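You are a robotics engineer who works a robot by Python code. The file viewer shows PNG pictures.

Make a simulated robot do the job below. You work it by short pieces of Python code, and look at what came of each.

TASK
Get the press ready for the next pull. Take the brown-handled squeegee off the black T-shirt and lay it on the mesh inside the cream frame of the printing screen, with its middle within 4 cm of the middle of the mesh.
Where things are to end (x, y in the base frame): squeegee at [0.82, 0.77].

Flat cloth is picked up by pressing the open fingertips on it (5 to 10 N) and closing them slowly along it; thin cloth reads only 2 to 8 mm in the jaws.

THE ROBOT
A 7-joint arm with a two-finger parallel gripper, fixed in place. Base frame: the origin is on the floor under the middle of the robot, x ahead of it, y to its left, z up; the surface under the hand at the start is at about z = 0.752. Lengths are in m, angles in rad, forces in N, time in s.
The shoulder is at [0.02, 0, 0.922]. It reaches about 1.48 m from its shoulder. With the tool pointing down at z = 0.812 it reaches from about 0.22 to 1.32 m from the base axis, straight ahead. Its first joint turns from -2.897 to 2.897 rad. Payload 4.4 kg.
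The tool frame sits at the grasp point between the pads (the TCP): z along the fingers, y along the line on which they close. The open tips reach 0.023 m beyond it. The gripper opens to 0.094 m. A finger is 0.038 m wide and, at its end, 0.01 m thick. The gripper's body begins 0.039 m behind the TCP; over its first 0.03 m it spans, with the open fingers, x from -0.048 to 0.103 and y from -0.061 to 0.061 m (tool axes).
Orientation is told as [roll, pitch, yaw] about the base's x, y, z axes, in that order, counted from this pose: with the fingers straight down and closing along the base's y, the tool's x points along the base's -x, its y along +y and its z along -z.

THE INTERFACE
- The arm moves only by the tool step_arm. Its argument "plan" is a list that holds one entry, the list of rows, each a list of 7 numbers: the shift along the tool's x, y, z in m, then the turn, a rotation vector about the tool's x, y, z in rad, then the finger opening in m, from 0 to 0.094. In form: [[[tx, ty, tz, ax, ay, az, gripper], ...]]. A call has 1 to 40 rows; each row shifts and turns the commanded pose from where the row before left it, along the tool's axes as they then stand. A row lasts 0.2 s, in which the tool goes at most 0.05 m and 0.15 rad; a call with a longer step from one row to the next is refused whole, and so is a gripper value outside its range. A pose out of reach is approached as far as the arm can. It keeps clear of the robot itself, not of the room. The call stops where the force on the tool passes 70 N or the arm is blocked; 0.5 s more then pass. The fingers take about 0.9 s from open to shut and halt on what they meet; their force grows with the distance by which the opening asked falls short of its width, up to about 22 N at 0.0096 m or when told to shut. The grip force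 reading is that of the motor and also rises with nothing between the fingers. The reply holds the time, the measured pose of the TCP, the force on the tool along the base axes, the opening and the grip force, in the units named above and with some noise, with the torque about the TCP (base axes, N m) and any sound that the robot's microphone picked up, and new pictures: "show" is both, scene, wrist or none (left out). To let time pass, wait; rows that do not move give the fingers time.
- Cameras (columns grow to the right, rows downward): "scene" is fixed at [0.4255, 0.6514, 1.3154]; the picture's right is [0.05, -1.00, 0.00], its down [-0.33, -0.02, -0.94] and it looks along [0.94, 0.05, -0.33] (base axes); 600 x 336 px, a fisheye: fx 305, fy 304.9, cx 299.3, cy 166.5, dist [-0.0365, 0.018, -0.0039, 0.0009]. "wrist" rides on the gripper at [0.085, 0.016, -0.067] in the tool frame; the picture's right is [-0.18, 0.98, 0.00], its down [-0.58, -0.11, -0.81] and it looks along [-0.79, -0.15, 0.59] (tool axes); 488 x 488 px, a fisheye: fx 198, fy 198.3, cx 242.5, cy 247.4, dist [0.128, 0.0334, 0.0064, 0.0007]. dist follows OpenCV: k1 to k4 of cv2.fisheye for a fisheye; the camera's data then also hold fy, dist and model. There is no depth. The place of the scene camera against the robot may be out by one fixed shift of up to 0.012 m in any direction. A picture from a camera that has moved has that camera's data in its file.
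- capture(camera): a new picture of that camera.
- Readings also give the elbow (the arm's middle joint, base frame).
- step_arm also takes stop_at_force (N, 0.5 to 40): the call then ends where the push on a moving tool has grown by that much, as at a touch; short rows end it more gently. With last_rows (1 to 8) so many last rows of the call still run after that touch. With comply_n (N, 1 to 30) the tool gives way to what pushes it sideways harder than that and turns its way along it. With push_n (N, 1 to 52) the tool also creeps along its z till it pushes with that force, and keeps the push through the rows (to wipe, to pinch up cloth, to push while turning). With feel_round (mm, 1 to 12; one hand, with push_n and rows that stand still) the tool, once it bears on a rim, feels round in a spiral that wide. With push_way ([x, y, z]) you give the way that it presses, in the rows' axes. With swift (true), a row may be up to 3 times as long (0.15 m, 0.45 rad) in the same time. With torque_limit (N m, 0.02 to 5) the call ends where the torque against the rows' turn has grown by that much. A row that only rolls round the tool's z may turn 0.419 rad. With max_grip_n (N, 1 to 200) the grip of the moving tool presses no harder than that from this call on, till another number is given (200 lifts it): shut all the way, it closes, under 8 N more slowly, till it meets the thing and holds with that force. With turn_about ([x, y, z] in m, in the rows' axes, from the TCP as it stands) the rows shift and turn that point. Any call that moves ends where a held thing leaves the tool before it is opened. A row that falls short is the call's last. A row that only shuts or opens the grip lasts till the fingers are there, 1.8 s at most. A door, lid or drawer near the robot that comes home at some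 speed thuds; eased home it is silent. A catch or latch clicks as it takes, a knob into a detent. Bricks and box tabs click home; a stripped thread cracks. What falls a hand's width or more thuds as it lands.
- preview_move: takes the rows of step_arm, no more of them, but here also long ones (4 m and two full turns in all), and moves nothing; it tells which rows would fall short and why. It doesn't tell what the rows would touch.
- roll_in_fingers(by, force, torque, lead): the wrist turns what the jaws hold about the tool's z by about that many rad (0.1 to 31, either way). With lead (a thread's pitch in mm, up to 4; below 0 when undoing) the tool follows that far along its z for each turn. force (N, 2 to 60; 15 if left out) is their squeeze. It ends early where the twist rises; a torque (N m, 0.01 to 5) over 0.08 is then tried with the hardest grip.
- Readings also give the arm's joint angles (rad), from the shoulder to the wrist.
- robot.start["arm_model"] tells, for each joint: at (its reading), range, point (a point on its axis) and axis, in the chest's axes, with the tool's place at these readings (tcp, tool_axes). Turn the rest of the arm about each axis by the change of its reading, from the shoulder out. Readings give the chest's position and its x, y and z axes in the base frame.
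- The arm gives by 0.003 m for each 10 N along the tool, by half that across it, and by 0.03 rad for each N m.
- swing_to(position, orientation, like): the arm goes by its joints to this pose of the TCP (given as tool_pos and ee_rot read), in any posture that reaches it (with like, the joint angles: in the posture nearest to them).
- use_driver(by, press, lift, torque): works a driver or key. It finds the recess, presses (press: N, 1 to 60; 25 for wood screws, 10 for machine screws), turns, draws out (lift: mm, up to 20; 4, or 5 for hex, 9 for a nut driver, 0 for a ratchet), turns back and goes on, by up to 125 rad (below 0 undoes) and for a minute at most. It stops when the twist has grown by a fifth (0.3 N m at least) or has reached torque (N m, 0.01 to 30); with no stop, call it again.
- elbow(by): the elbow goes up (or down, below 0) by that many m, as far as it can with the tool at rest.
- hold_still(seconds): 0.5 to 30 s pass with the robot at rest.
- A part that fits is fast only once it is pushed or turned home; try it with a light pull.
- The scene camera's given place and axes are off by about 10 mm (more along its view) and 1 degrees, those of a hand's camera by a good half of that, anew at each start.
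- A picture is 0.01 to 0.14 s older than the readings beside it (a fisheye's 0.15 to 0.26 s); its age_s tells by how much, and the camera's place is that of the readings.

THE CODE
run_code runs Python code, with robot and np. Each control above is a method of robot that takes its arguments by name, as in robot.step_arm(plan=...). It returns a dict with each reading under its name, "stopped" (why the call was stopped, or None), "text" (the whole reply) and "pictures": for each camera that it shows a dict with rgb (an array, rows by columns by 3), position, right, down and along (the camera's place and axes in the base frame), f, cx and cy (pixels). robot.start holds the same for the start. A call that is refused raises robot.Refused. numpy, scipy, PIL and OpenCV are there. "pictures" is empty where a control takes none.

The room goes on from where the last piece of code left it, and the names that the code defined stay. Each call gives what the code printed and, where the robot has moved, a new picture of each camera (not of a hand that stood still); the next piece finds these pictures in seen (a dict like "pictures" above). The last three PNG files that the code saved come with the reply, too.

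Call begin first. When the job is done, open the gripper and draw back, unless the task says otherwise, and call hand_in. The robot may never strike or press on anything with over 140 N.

Request:
begin()

```text
The code runs in /workdir/runs/start0.
time: 0.0
tool_pos: [0.4403, 0.5877, 1.0509]
ee_rot: [-0.002, 0.0, -0.002]
force: [0.0, 0.0, -1.0]
wrist_torque: [0.01, 0.01, 0.02]
finger_gap: 0.094
gripper_force: 0.0
joint angles: [-0.948, 0.056, 0.323, 1.822, 0.0, 0.941, 0.948]
elbow: [0.1298, 0.154, 1.5568]
chest position: [0.0006, -0.0012, 0.9234]
chest axes: [[1.0, 0.0004, 0.0], [-0.0004, 1.0, 0.0], [0.0, 0.0, 1.0]]
at 0 s; pictures: scene, wrist
```

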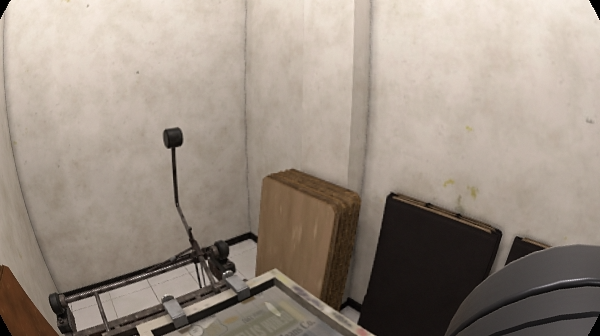

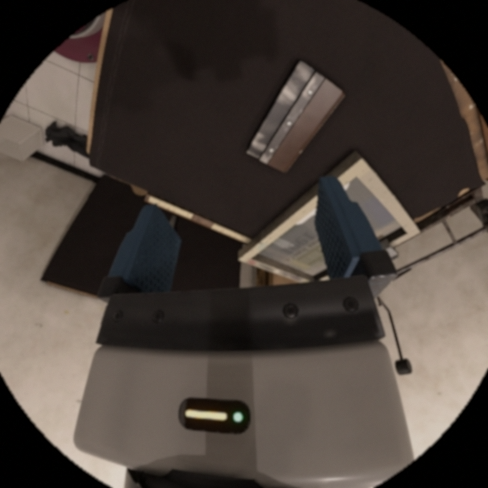

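```python
import cv2, numpy as np
from PIL import Image
s=robot.start
for k,v in s.items():
    if k!='pictures': print(k,v)
for c,p in s['pictures'].items():
    print(c,{k:v for k,v in p.items() if k!='rgb'})
for c in ['scene','wrist']:
    im=s['pictures'][c]['rgb']
    Image.fromarray(im).resize((im.shape[1]*2+200,int(im.shape[0]*(im.shape[1]*2+200)/im.shape[1])),Image.LANCZOS).save(c+'_big.png')
```

```text
stopped None
text time: 0.0
tool_pos: [0.4403, 0.5877, 1.0509]
ee_rot: [-0.002, 0.0, -0.002]
force: [0.0, 0.0, -1.0]
wrist_torque: [0.01, 0.01, 0.02]
finger_gap: 0.094
gripper_force: 0.0
joint angles: [-0.948, 0.056, 0.323, 1.822, 0.0, 0.941, 0.948]
elbow: [0.1298, 0.154, 1.5568]
chest position: [0.0006, -0.0012, 0.9234]
chest axes: [[1.0, 0.0004, 0.0], [-0.0004, 1.0, 0.0], [0.0, 0.0, 1.0]]
time 0.0
tool_pos [0.4403, 0.5877, 1.0509]
ee_rot [-0.002, 0.0, -0.002]
force [0.0, 0.0, -1.0]
wrist_torque [0.01, 0.01, 0.02]
finger_gap 0.094
gripper_force 0.0
joint angles [-0.948, 0.056, 0.323, 1.822, 0.0, 0.941, 0.948]
elbow [0.1298, 0.154, 1.5568]
chest position [0.0006, -0.0012, 0.9234]
chest axes [[1.0, 0.0004, 0.0], [-0.0004, 1.0, 0.0], [0.0, 0.0, 1.0]]
arm_model {'at': [-0.94841, 0.05655, 0.32289, 1.82195, 0.0, 0.94003, 0.94806], 'range': [[-2.86234, 2.86234], [-1.46608, 2.05949], [-0.45379, 1.65806], [0.03491, 2.56563], [-2.86234, 2.86234], [-2.00713, 2.00713], [-3.00197, 3.00197]], 'point': [[0.02, 0.0, -0.2219], [0.02, 0.0, 0.0], [0.0311, 0.0155, 0.3375], [0.1306, 0.1542, 0.6333], [0.2415, 0.3086, 0.5551], [0.4413, 0.5871, 0.3049], [0.4413, 0.5871, 0.2349]], 'axis': [[0.0, 0.0, -1.0], [-0.8125, 0.583, 0.0], [-0.8125, 0.583, 0.0], [-0.8125, 0.583, 0.0], [0.4709, 0.6562, -0.5896], [-0.8125, 0.583, -0.0001], [0.0001, 0.0, -1.0]], 'slides': [False, False, False, False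, False, False, False], 'tcp': [0.4413, 0.5871, 0.1279], 'tool_axes': [[-1.0, -0.0004, -0.0001], [-0.0004, 1.0, 0.0], [0.0001, 0.0, -1.0]]}
scene {'position': array([0.4255, 0.6514, 1.3154]), 'right': array([ 0.0548, -0.9985,  0.    ]), 'down': array([-0.3317, -0.0182, -0.9432]), 'along': array([ 0.9418,  0.0517, -0.3322]), 'f': 305.0, 'cx': 299.3, 'cy': 166.5, 'fy': 304.9, 'dist': array([-0.0365,  0.018 , -0.0039,  0.0009]), 'model': 'fisheye', 'age_s': 0.25}
wrist {'position': array([0.3563, 0.6021, 1.116 ]), 'right': array([1.830e-01, 9.831e-01, 4.000e-04]), 'down': array([ 0.581 , -0.1085,  0.8067]), 'along': array([ 0.7931, -0.1474, -0.591 ]), 'f': 198.0, 'cx': 242.5, 'cy': 247.4, 'fy': 198.3, 'dist': array([0.128 , 0.0334, 0.0064, 0.0007]), 'model': 'fisheye', 'age_s': 0.188}
at 0 s; pictures: scene_big.png, wrist_big.png
```

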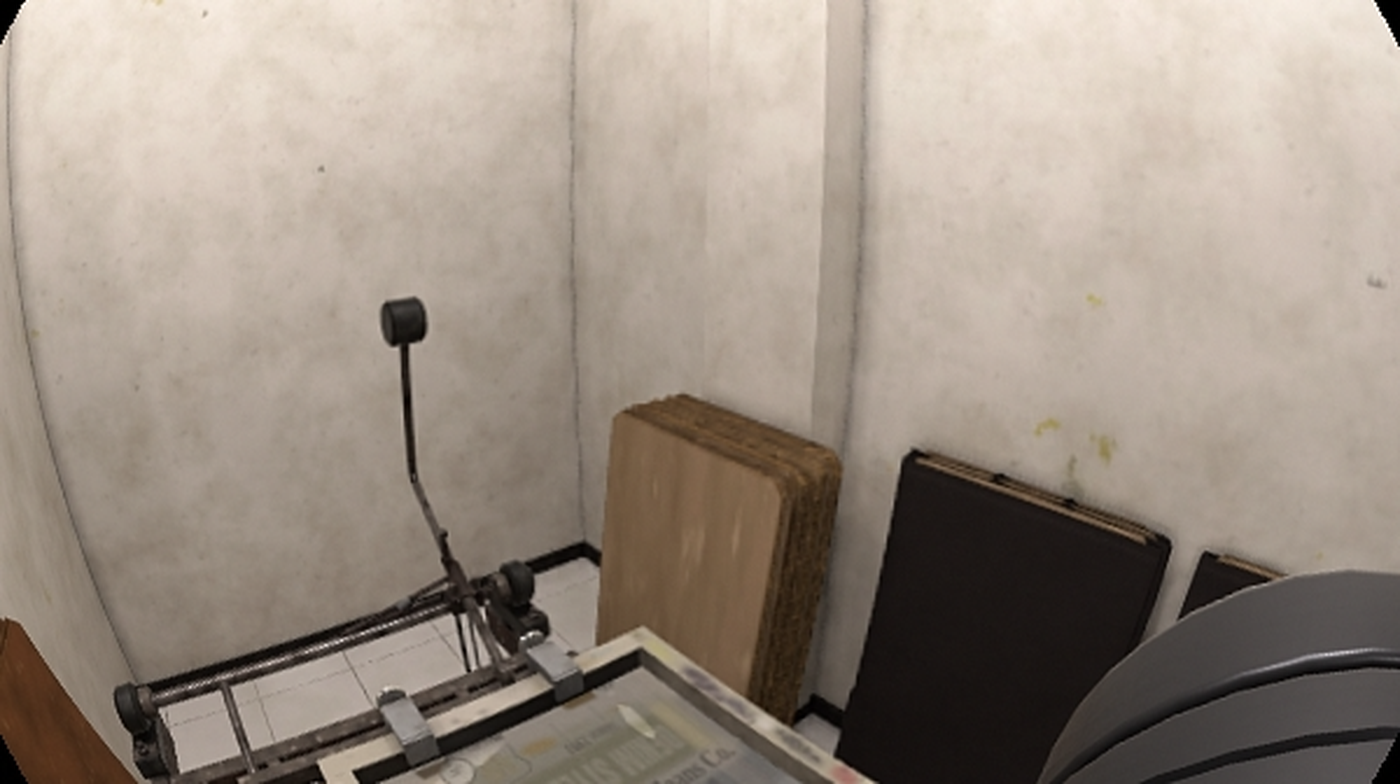

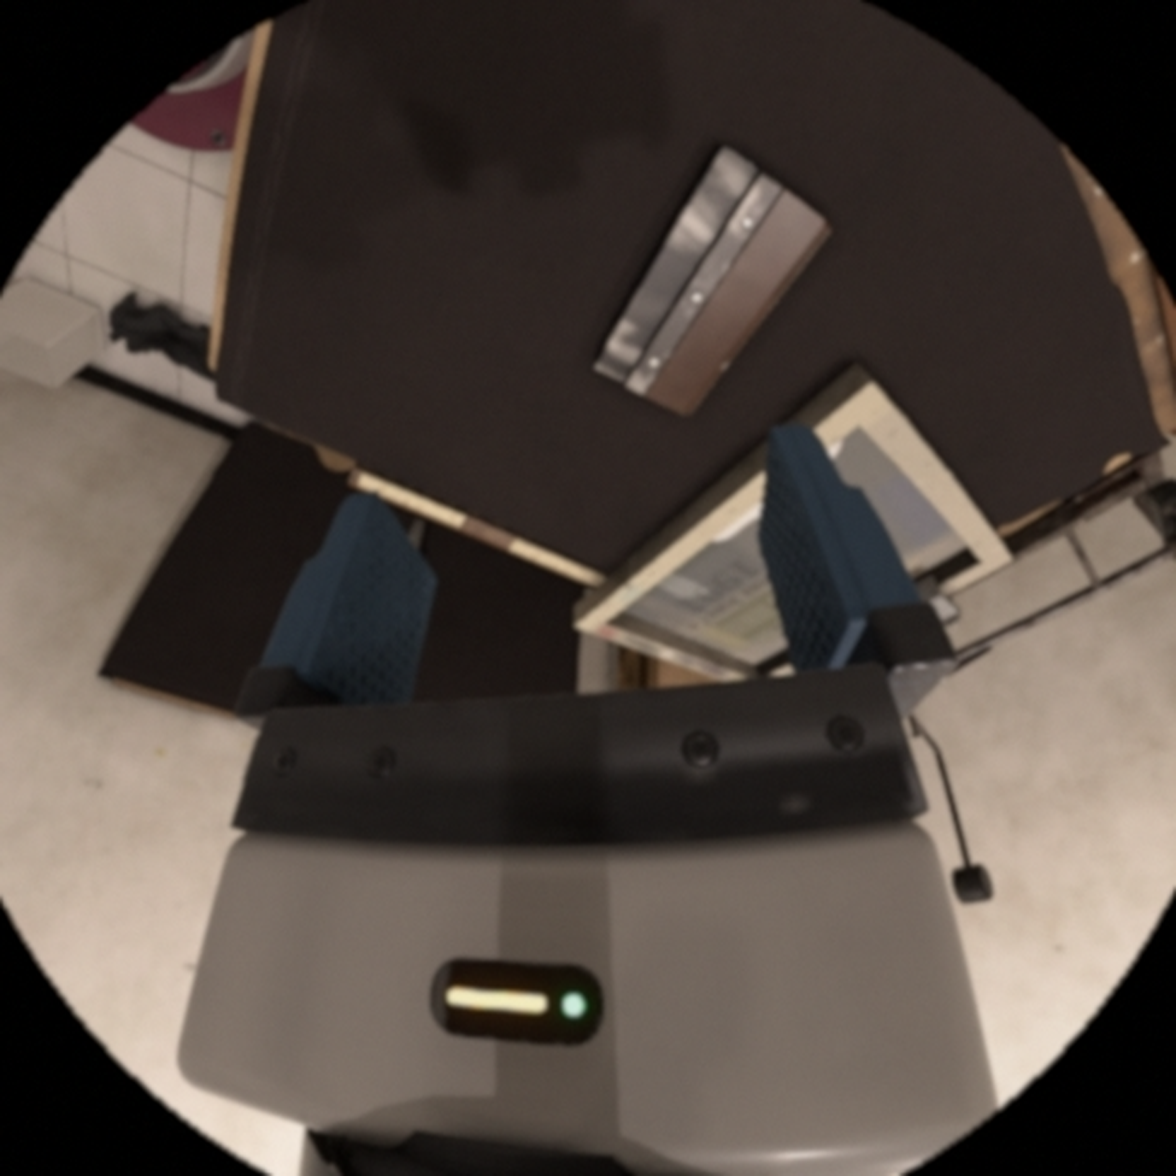

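```python
from scipy.spatial.transform import Rotation as Rot
def Kmat(p): return np.array([[p['f'],0,p['cx']],[0,p['fy'],p['cy']],[0,0,1.]])
def Rc(p): return np.array([p['right'],p['down'],p['along']])
def proj(p,P):
    P=np.asarray(P,float); sh=P.shape[:-1]
    c=(P.reshape(-1,3)-p['position'])@Rc(p).T
    r=np.hypot(c[:,0],c[:,1]); th=np.arctan2(r,c[:,2]); k=p['dist']
    td=th*(1+k[0]*th**2+k[1]*th**4+k[2]*th**6+k[3]*th**8)
    s=td/np.maximum(r,1e-9)
    return np.stack([p['f']*c[:,0]*s+p['cx'],p['fy']*c[:,1]*s+p['cy']],-1).reshape(sh+(2,))
def ray(p,uv):
    x=(uv[0]-p['cx'])/p['f']; y=(uv[1]-p['cy'])/p['fy']; td=np.hypot(x,y); k=p['dist']
    ths=np.linspace(0,1.8,4000); tds=ths*(1+k[0]*ths**2+k[1]*ths**4+k[2]*ths**6+k[3]*ths**8)
    th=np.interp(td,tds,ths)
    d=np.array([x/max(td,1e-9)*np.sin(th),y/max(td,1e-9)*np.sin(th),np.cos(th)])
    return Rc(p).T@d
def onz(p,uv,z):
    d=ray(p,uv); return p['position']+d*(z-p['position'][2])/d[2]
def ortho(p,z,x0,x1,y0,y1,res=0.001,name=None,gain=1.0,grid=0.05):
    # picture: up = +x, left = +y
    xs=np.arange(x1,x0,-res); ys=np.arange(y1,y0,-res)
    X,Y=np.meshgrid(xs,ys,indexing='ij')
    uv=proj(p,np.stack([X,Y,np.full_like(X,z)],-1)).astype(np.float32)
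    im=cv2.remap(np.ascontiguousarray(p['rgb']),uv[...,0],uv[...,1],cv2.INTER_CUBIC)
    im=(255*np.clip(im/255.*gain,0,1)**0.75).astype(np.uint8)
    if grid:
        for x in np.arange(np.ceil(x0/grid)*grid,x1,grid):
            r=int(round((x1-x)/res)); ov=im.copy(); cv2.line(ov,(0,r),(im.shape[1],r),(0,255,255),1); im=cv2.addWeighted(ov,.3,im,.7,0); cv2.putText(im,'%.2f'%x,(2,r-2),0,0.4,(255,255,0),1)
        for y in np.arange(np.ceil(y0/grid)*grid,y1,grid):
            c=int(round((y1-y)/res)); ov=im.copy(); cv2.line(ov,(c,0),(c,im.shape[0]),(0,255,255),1); im=cv2.addWeighted(ov,.3,im,.7,0); cv2.putText(im,'%.2f'%y,(c+2,12),0,0.4,(255,255,0),1)
    if name: Image.fromarray(im).save(name)
    return im
p0=s['pictures']['wrist']
_=ortho(p0,0.76,0.2,1.2,0.2,1.2,name='o0.png',grid=0.1)
for uv in [(725,146),(831,228),(692,416),(594,370),(860,365),(577,625)]:
    print(uv,onz(p0,np.array(uv)/(1176/488)-0.3,0.77))
```

```text
(725, 146) [0.39883688 0.67730061 0.77      ]
(831, 228) [0.45208098 0.74679437 0.77      ]
(692, 416) [0.58737768 0.64950898 0.77      ]
(594, 370) [0.5333315  0.57621155 0.77      ]
(860, 365) [0.5559015  0.78618677 0.77      ]
(577, 625) [0.8809114  0.49356962 0.77      ]
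at 0 s; pictures: o0.png
```

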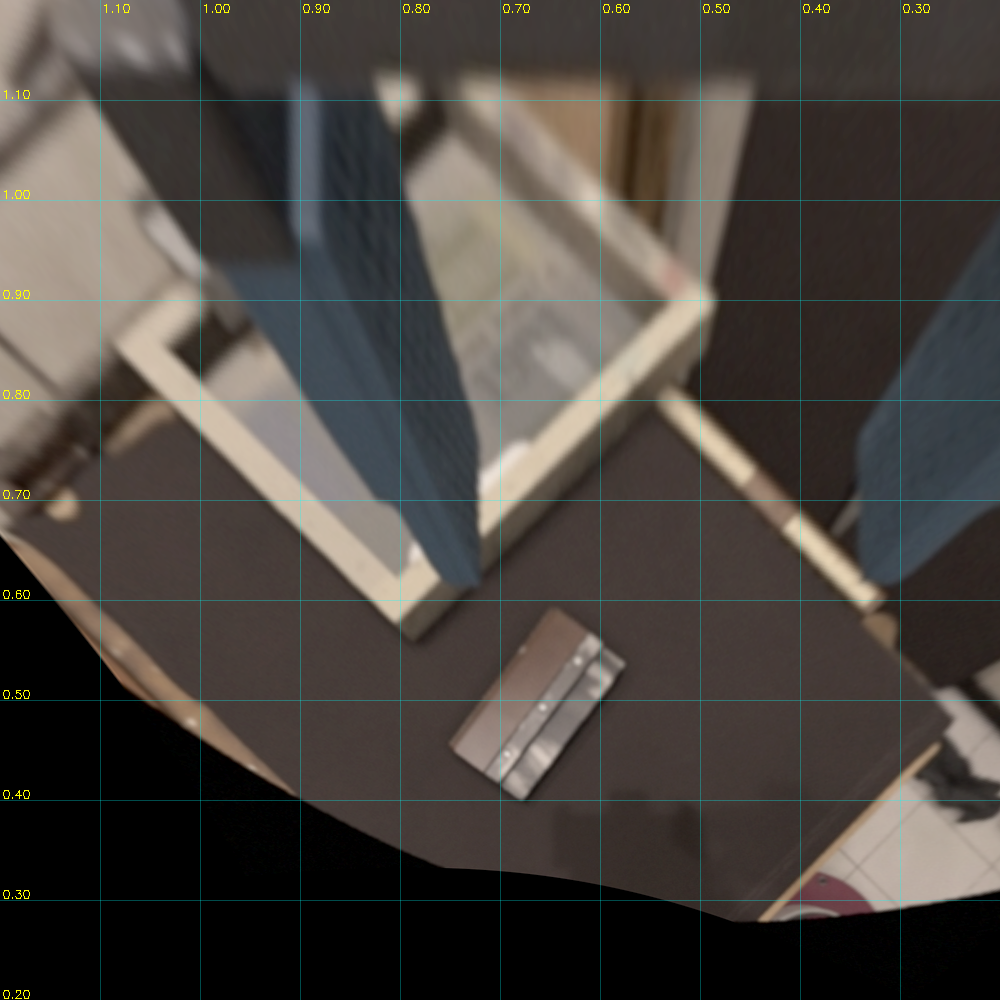

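```python
R0=np.diag([-1.,1,-1])
def Rtool(rpy): return Rot.from_euler('xyz',rpy).as_matrix()@R0
last=dict(s)
G=[0.094]
def rows_to(pos,rpy,grip=None,vmax=0.03,wmax=0.1,frm=None,n=None):
    if grip is None: grip=G[0]
    p_a=np.array(last['tool_pos']) if frm is None else np.array(frm[0]); R_a=Rtool(last['ee_rot'] if frm is None else frm[1])
    p_b=np.array(pos,float); R_b=Rtool(rpy)
    rv=Rot.from_matrix(R_a.T@R_b).as_rotvec()
    if n is None: n=int(max(1,np.ceil(np.linalg.norm(p_b-p_a)/vmax),np.ceil(np.linalg.norm(rv)/wmax)))
    rows=[];R=R_a.copy()
    for i in range(n):
        t=R.T@((p_b-p_a)/n)
        rows.append([*map(float,t),*map(float,rv/n),float(grip)])
        R=R@Rot.from_rotvec(rv/n).as_matrix()
    return rows
def brief(r):
    print({k:r.get(k) for k in ['time','tool_pos','ee_rot','force','wrist_torque','finger_gap','gripper_force','stopped']})
    for l in r['text'].split('\n'):
        if not any(l.startswith(k) for k in ['time','tool_pos','ee_rot','force:','wrist_torque','finger_gap','gripper_force','joint angles','elbow','chest']): print('  >',l)
def step(rows,**kw):
    global last
    r=robot.step_arm(plan=[rows],**kw); last=r; G[0]=rows[-1][6]; brief(r); return r
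def move(pos,rpy,grip=None,vmax=0.03,wmax=0.1,**kw):
    return step(rows_to(pos,rpy,grip,vmax,wmax),**kw)
def snap(cam='wrist'):
    robot.hold_still(seconds=0.5)
    r=robot.capture(camera=cam)
    return r['pictures'][cam]
def big(p,name,box=None,sc=2.4,gamma=0.75):
    im=p['rgb']
    if box: im=im[box[1]:box[3],box[0]:box[2]]
    im=(255*(im/255.)**gamma).astype(np.uint8)
    Image.fromarray(cv2.resize(im,None,fx=sc,fy=sc,interpolation=cv2.INTER_CUBIC)).save(name)
yaw=np.radians(-37)
r=move([0.48,0.665,0.92],[0,0,yaw])
p1=snap()
big(p1,'w1.png')
_=ortho(p1,0.77,0.33,0.68,0.48,0.83,res=0.0004,name='o1.png')
```

```text
{'time': 1.9, 'tool_pos': [0.481, 0.6652, 0.92], 'ee_rot': [-0.001, 0.003, -0.643], 'force': [0.4, 0.6, -0.1], 'wrist_torque': [-0.03, 0.0, -0.04], 'finger_gap': 0.094, 'gripper_force': 0.0, 'stopped': None}
  > joints allow a turn about the tool's z of: [1.396, -4.538]
at 2 s; pictures: scene, wrist, w1.png, o1.png
```

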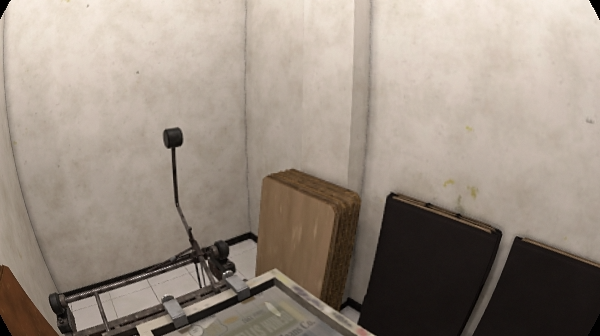

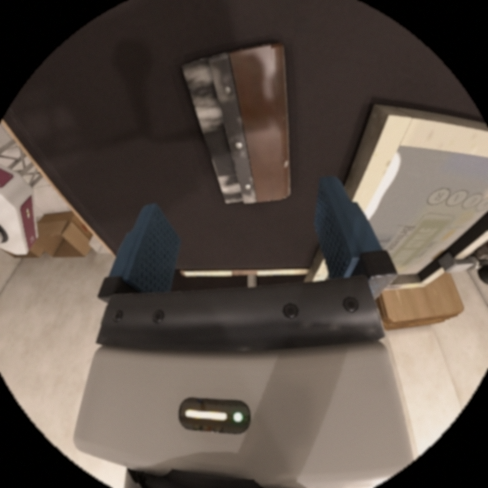

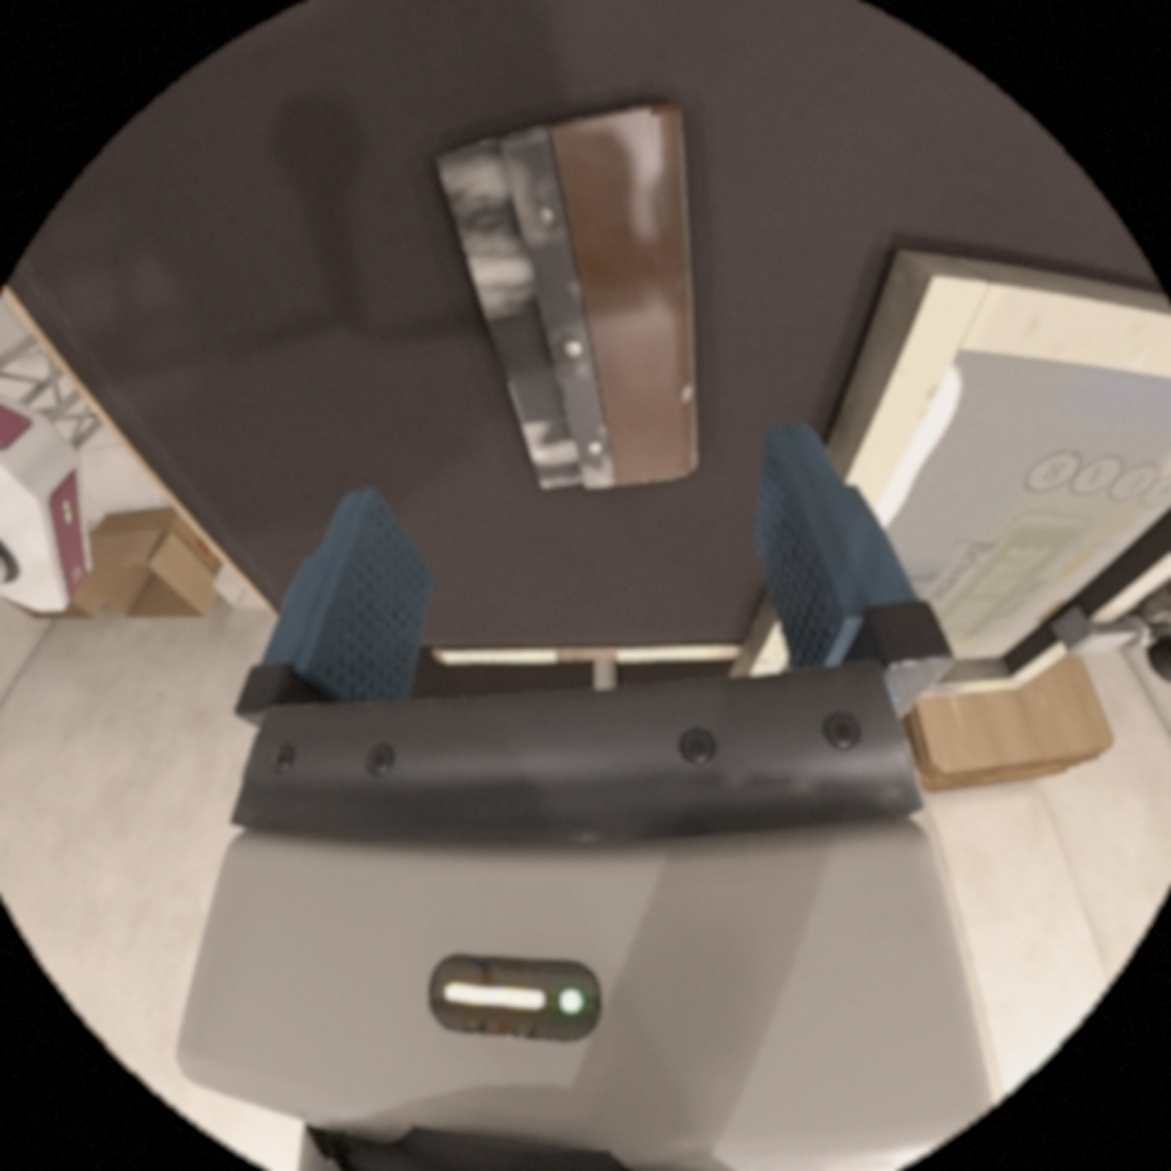

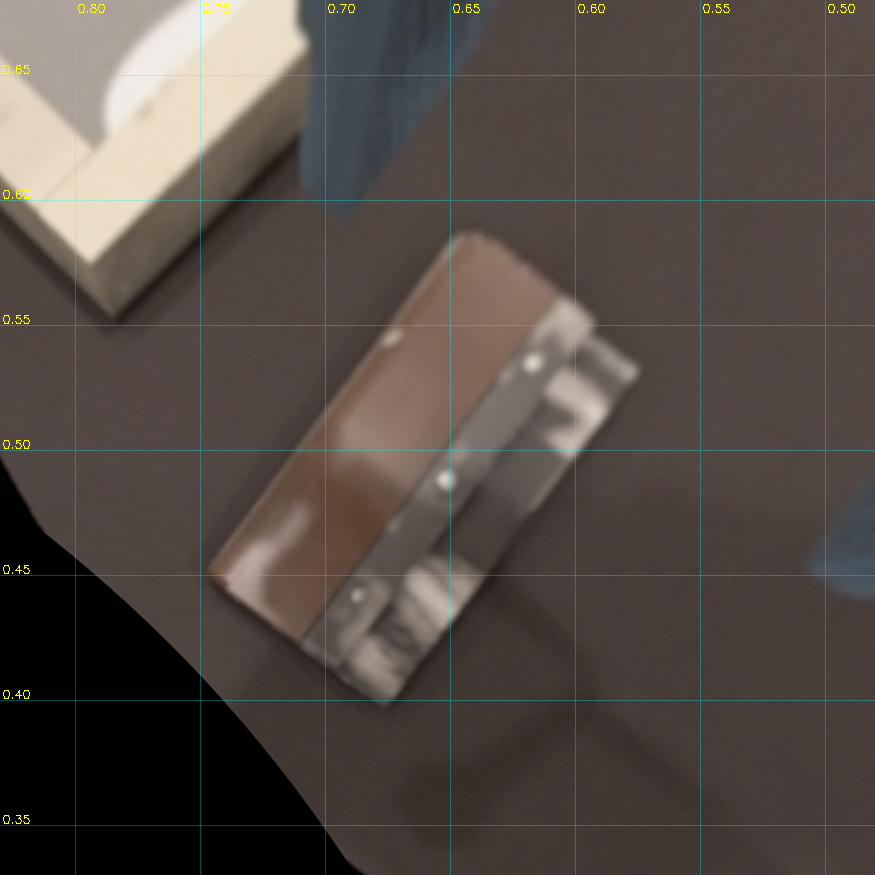

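```python
r=move([0.47,0.63,0.90],[0,0,np.radians(53)],wmax=0.13)
p2=snap(); big(p2,'w2.png')
r=move([0.55,0.61,0.90],[0,0,np.radians(143)],wmax=0.13)
p3=snap(); big(p3,'w3.png')
```

```text
{'time': 5.4, 'tool_pos': [0.4704, 0.6306, 0.8995], 'ee_rot': [0.001, -0.001, 0.928], 'force': [-0.9, -0.3, -0.6], 'wrist_torque': [0.03, 0.0, 0.04], 'finger_gap': 0.094, 'gripper_force': 0.1, 'stopped': None}
  > joints allow a turn about the tool's z of: [2.967, -2.967]
{'time': 8.9, 'tool_pos': [0.5494, 0.608, 0.9], 'ee_rot': [0.001, 0.002, 2.497], 'force': [0.5, 0.0, 0.3], 'wrist_torque': [-0.04, -0.01, 0.01], 'finger_gap': 0.094, 'gripper_force': 0.0, 'stopped': None}
  > joints allow a turn about the tool's z of: [4.538, -1.222]
at 9 s; pictures: scene, wrist, w2.png, w3.png
```

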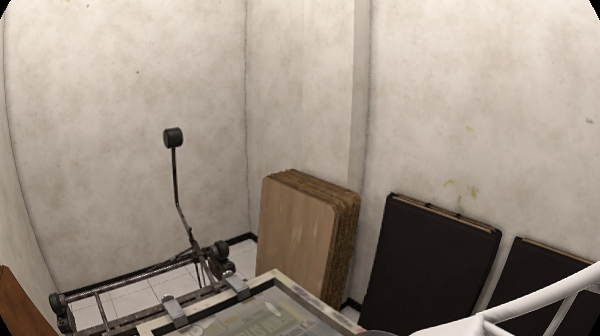

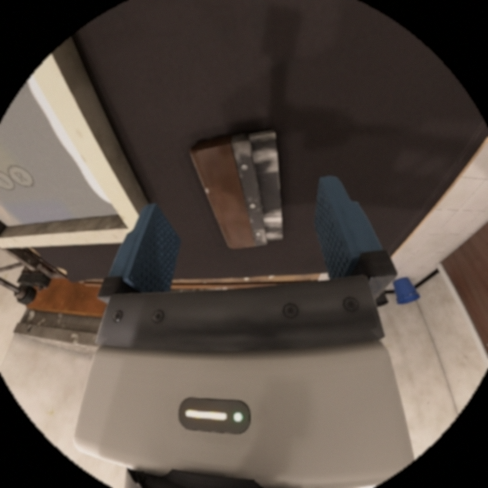

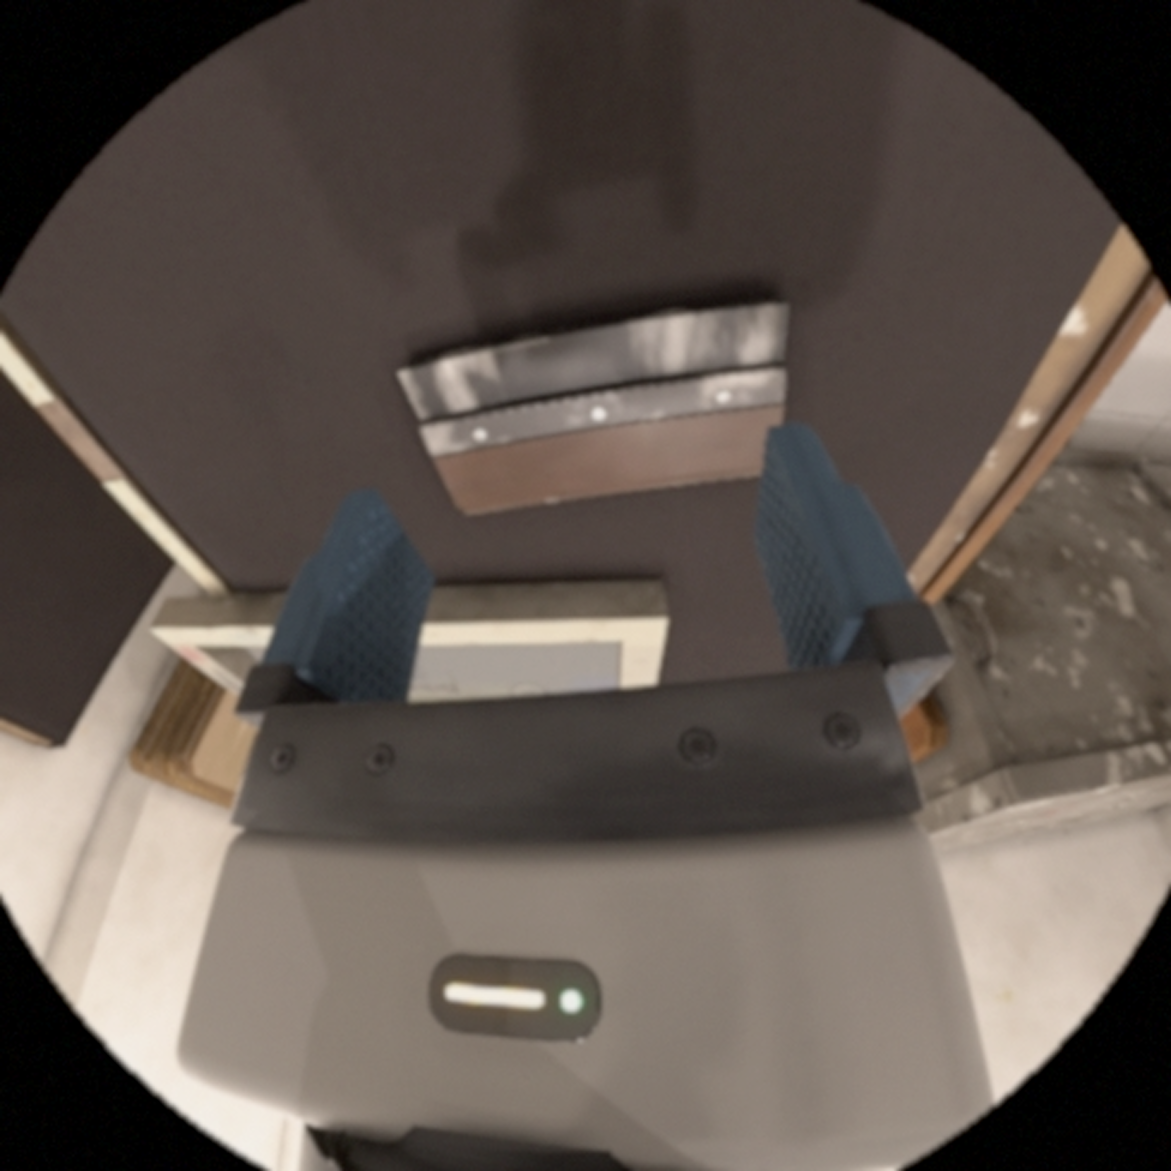

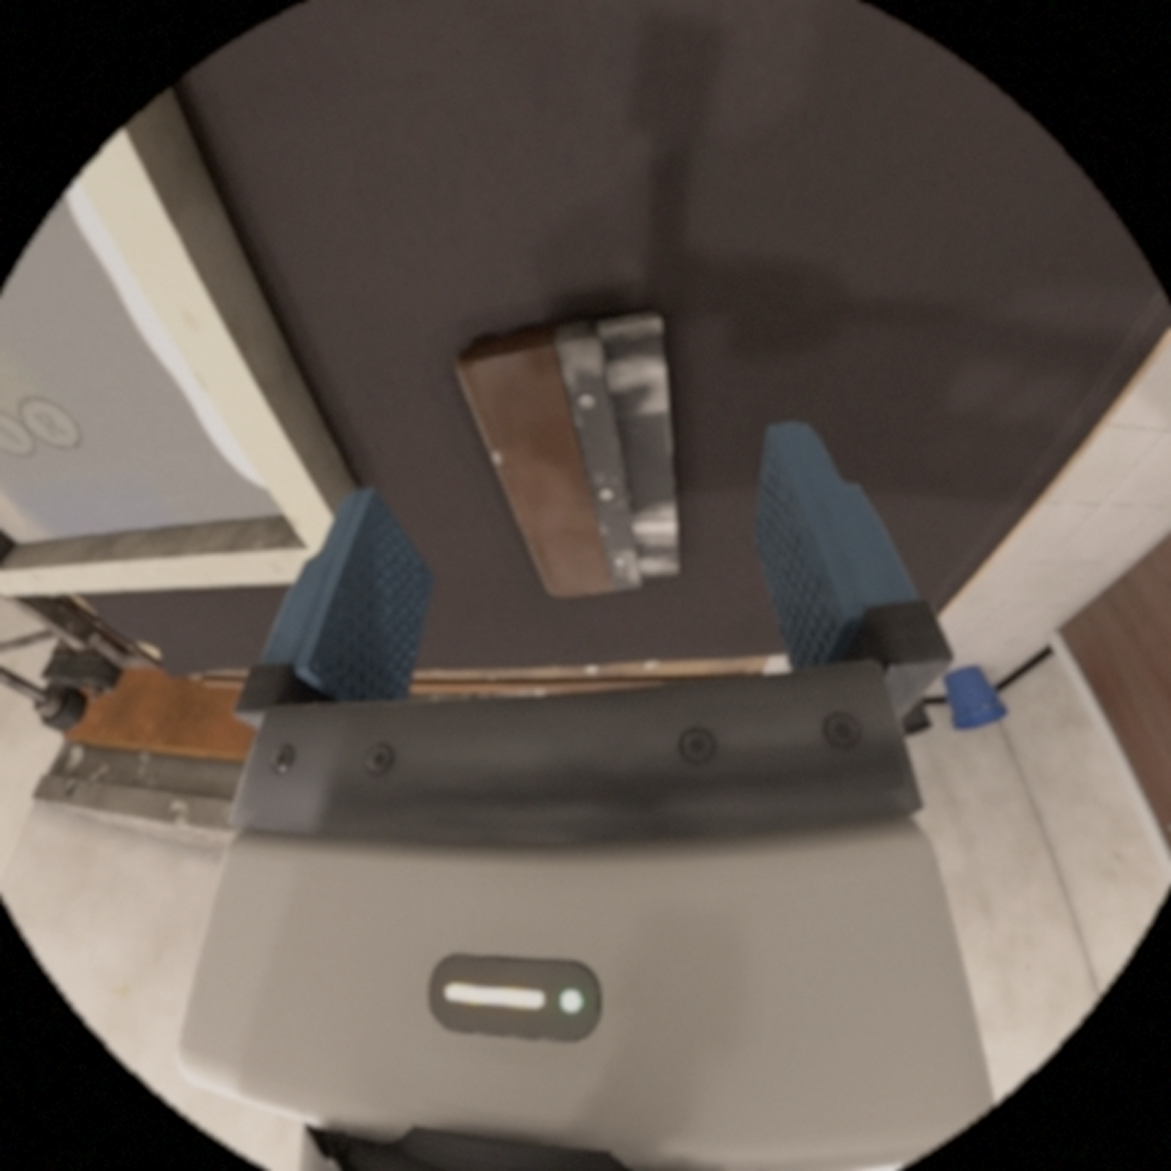

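```python
r=move([0.62,0.66,1.0],[0,0,np.radians(47)],wmax=0.13)
p4=snap(); big(p4,'w4.png')
r=move([0.82,0.77,1.03],[0,0,np.radians(47)],wmax=0.13)
p5=snap(); big(p5,'w5.png')
_=ortho(p5,0.76,0.5,1.2,0.42,1.12,res=0.0007,name='o5.png')
```

```text
{'time': 12.5, 'tool_pos': [0.6213, 0.6607, 1.0016], 'ee_rot': [-0.001, 0.0, 0.815], 'force': [0.3, 0.0, 0.0], 'wrist_torque': [0.0, 0.0, -0.01], 'finger_gap': 0.094, 'gripper_force': 0.0, 'stopped': None}
  > joints allow a turn about the tool's z of: [2.967, -2.967]
{'time': 15.0, 'tool_pos': [0.8186, 0.7699, 1.0281], 'ee_rot': [0.001, 0.002, 0.816], 'force': [-0.2, 0.2, -0.4], 'wrist_torque': [0.02, 0.0, -0.01], 'finger_gap': 0.094, 'gripper_force': 0.0, 'stopped': None}
  > joints allow a turn about the tool's z of: [2.967, -2.967]
at 16 s; pictures: scene, wrist, w4.png, w5.png, o5.png
```

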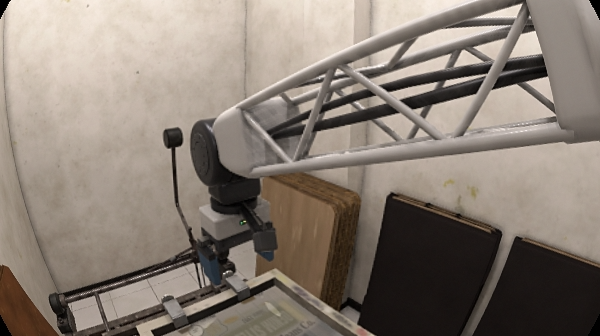

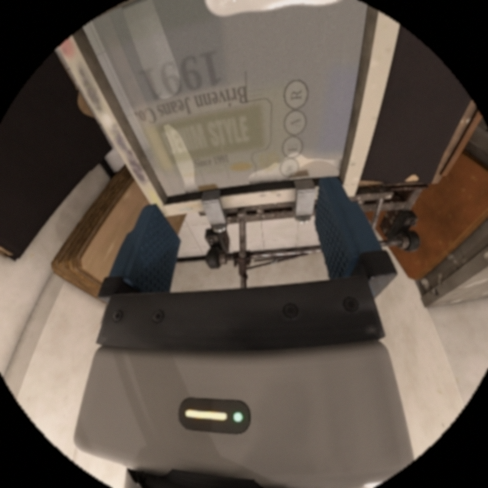

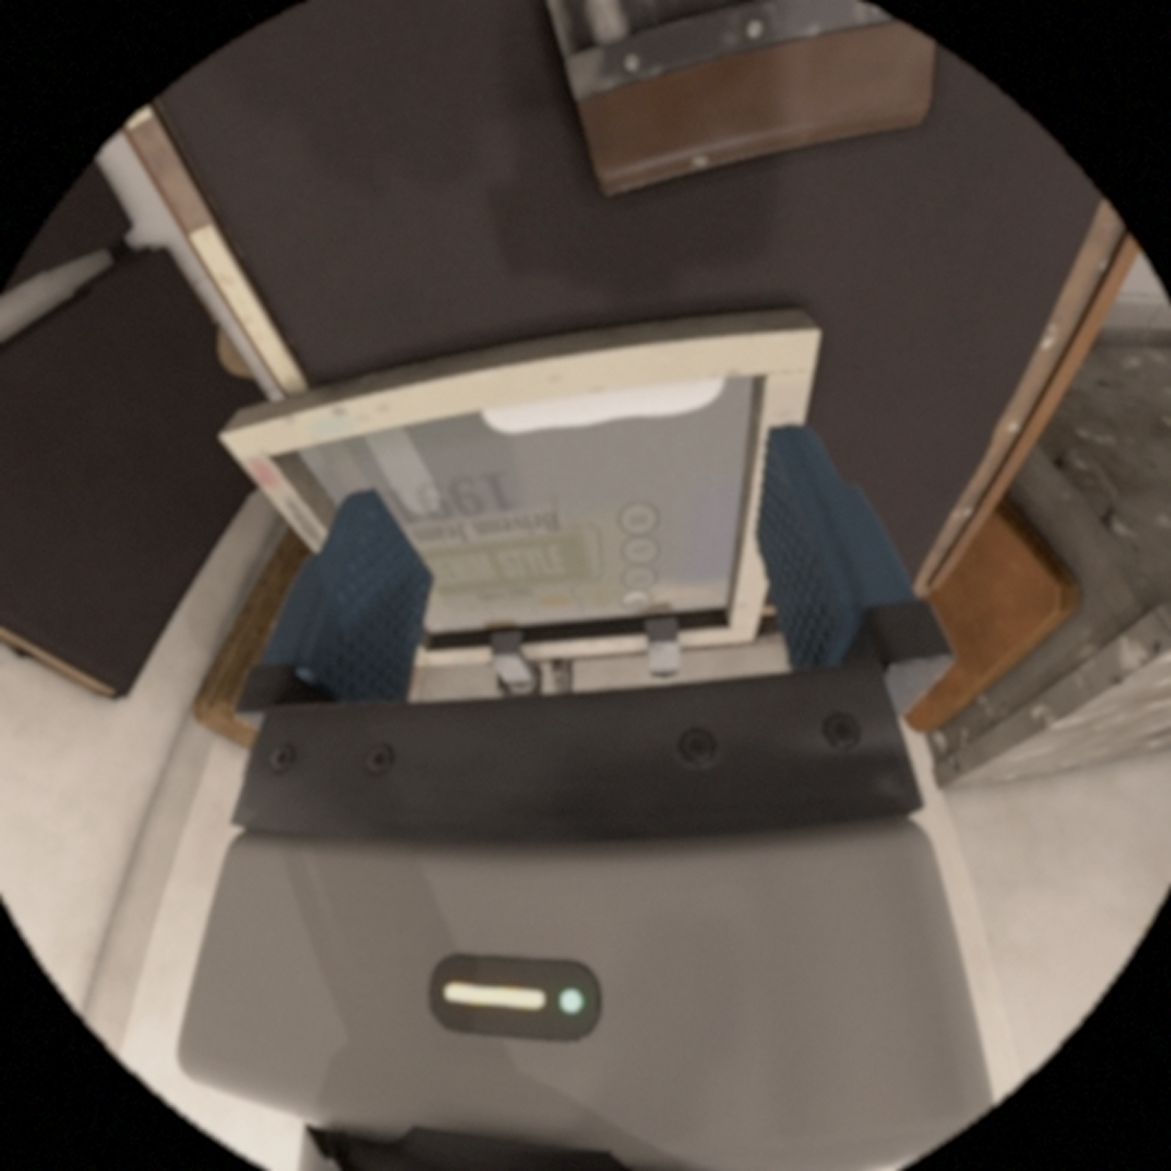

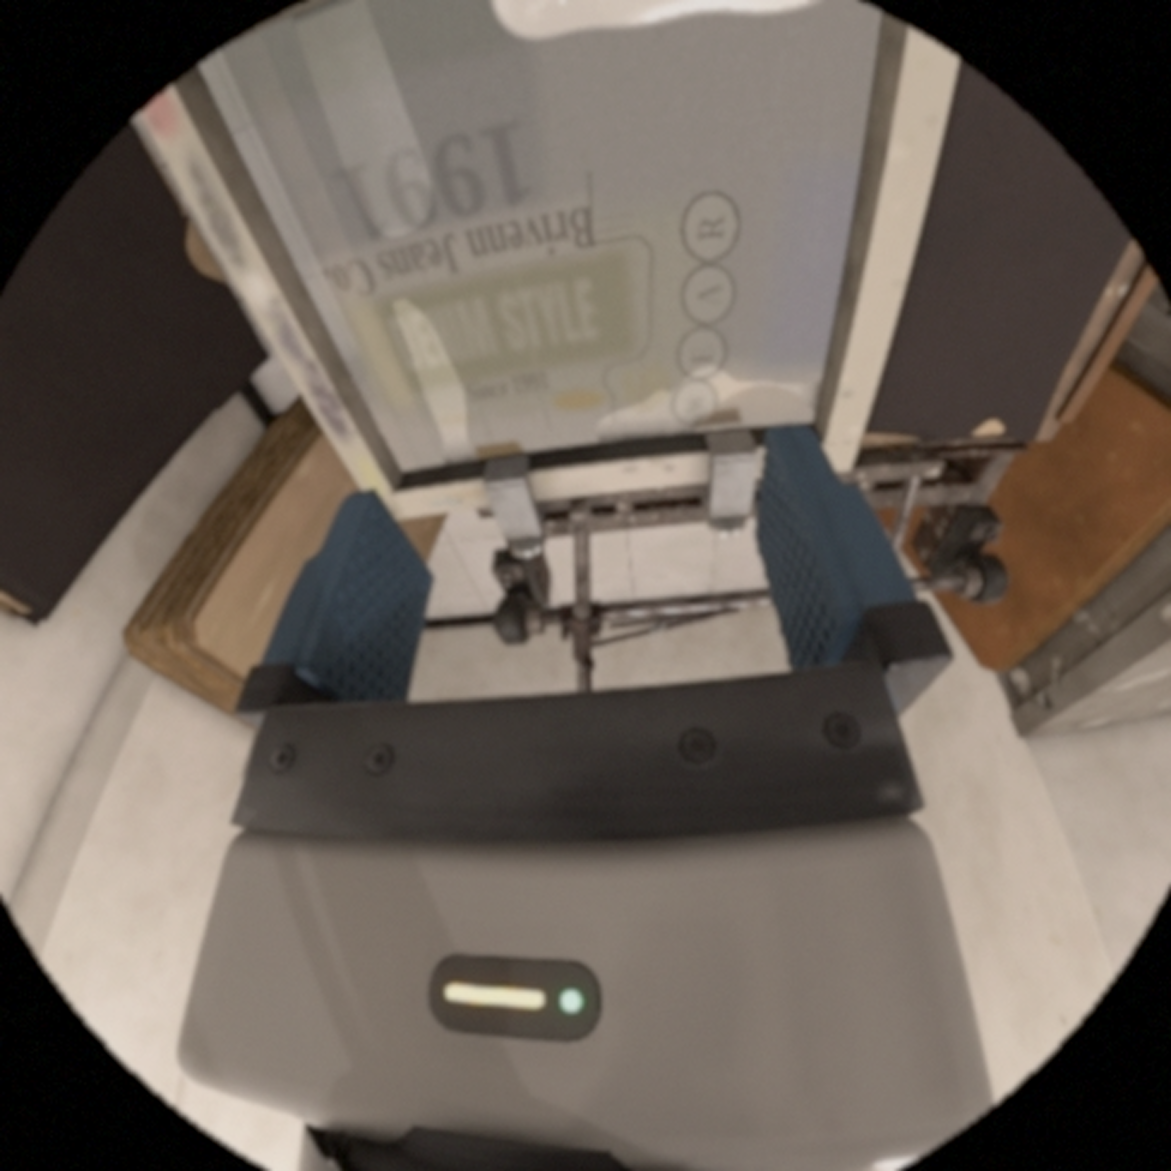

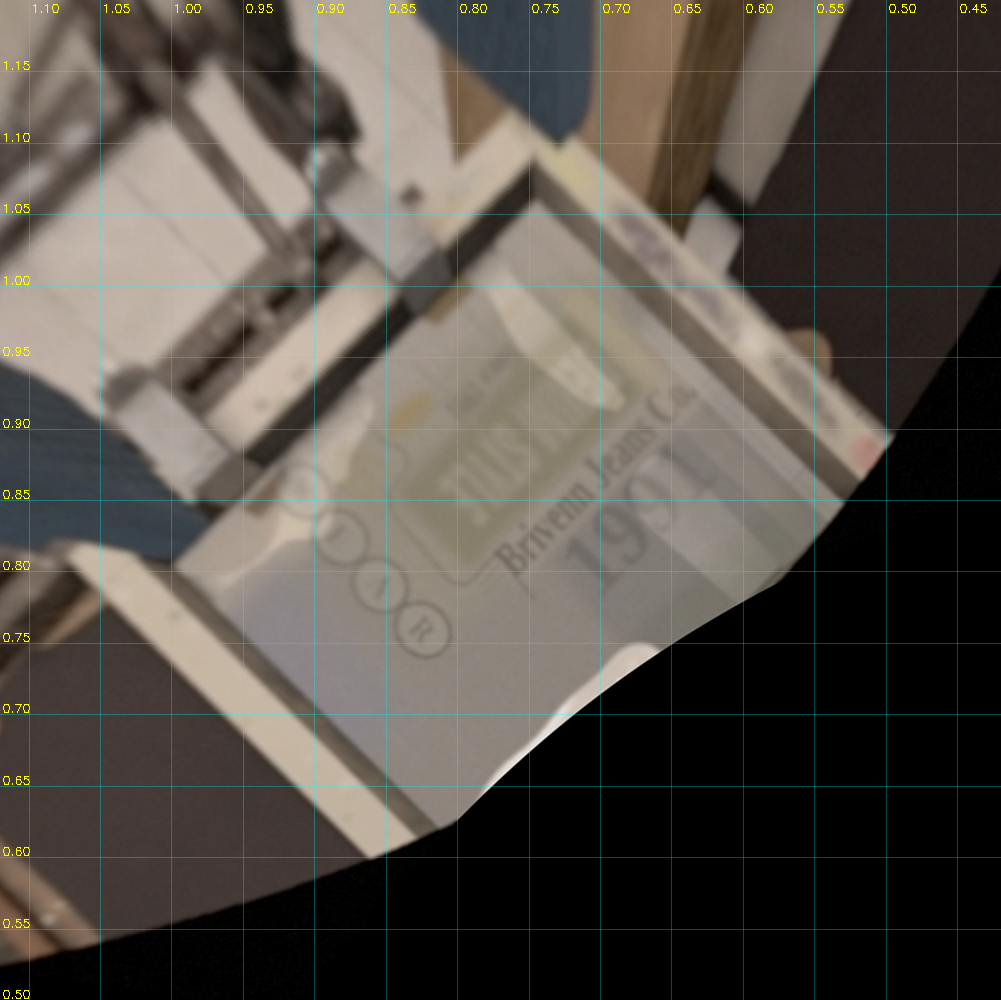

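```python
r=move([0.77,0.72,1.06],[0,0,np.radians(-43)],wmax=0.13)
p6=snap()
_=ortho(p6,0.76,0.5,1.2,0.42,1.12,res=0.0007,name='o6.png')
r=move([0.46,0.68,0.95],[0,0,np.radians(-37)],wmax=0.13)
r=move([0.40,0.73,0.82],[0,0,np.radians(-37)],wmax=0.13,vmax=0.02)
p7=snap(); big(p7,'w7.png',box=(140,130,360,320),sc=5)
```

```text
{'time': 18.6, 'tool_pos': [0.7698, 0.7193, 1.0613], 'ee_rot': [0.005, -0.003, -0.746], 'force': [-0.7, 0.1, 0.3], 'wrist_torque': [0.01, -0.01, 0.03], 'finger_gap': 0.094, 'gripper_force': 0.1, 'stopped': None}
  > joints allow a turn about the tool's z of: [1.396, -4.363]
{'time': 22.0, 'tool_pos': [0.4596, 0.6793, 0.9503], 'ee_rot': [0.002, 0.003, -0.643], 'force': [-0.6, 0.3, -0.1], 'wrist_torque': [-0.04, 0.02, -0.01], 'finger_gap': 0.094, 'gripper_force': 0.1, 'stopped': None}
  > joints allow a turn about the tool's z of: [1.222, -4.538]
{'time': 24.1, 'tool_pos': [0.4012, 0.7308, 0.82], 'ee_rot': [0.0, 0.005, -0.643], 'force': [0.4, -0.1, 0.8], 'wrist_torque': [-0.01, -0.01, -0.01], 'finger_gap': 0.094, 'gripper_force': 0.0, 'stopped': None}
  > joints allow a turn about the tool's z of: [1.222, -4.712]
at 25 s; pictures: scene, wrist, o6.png, w7.png
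```

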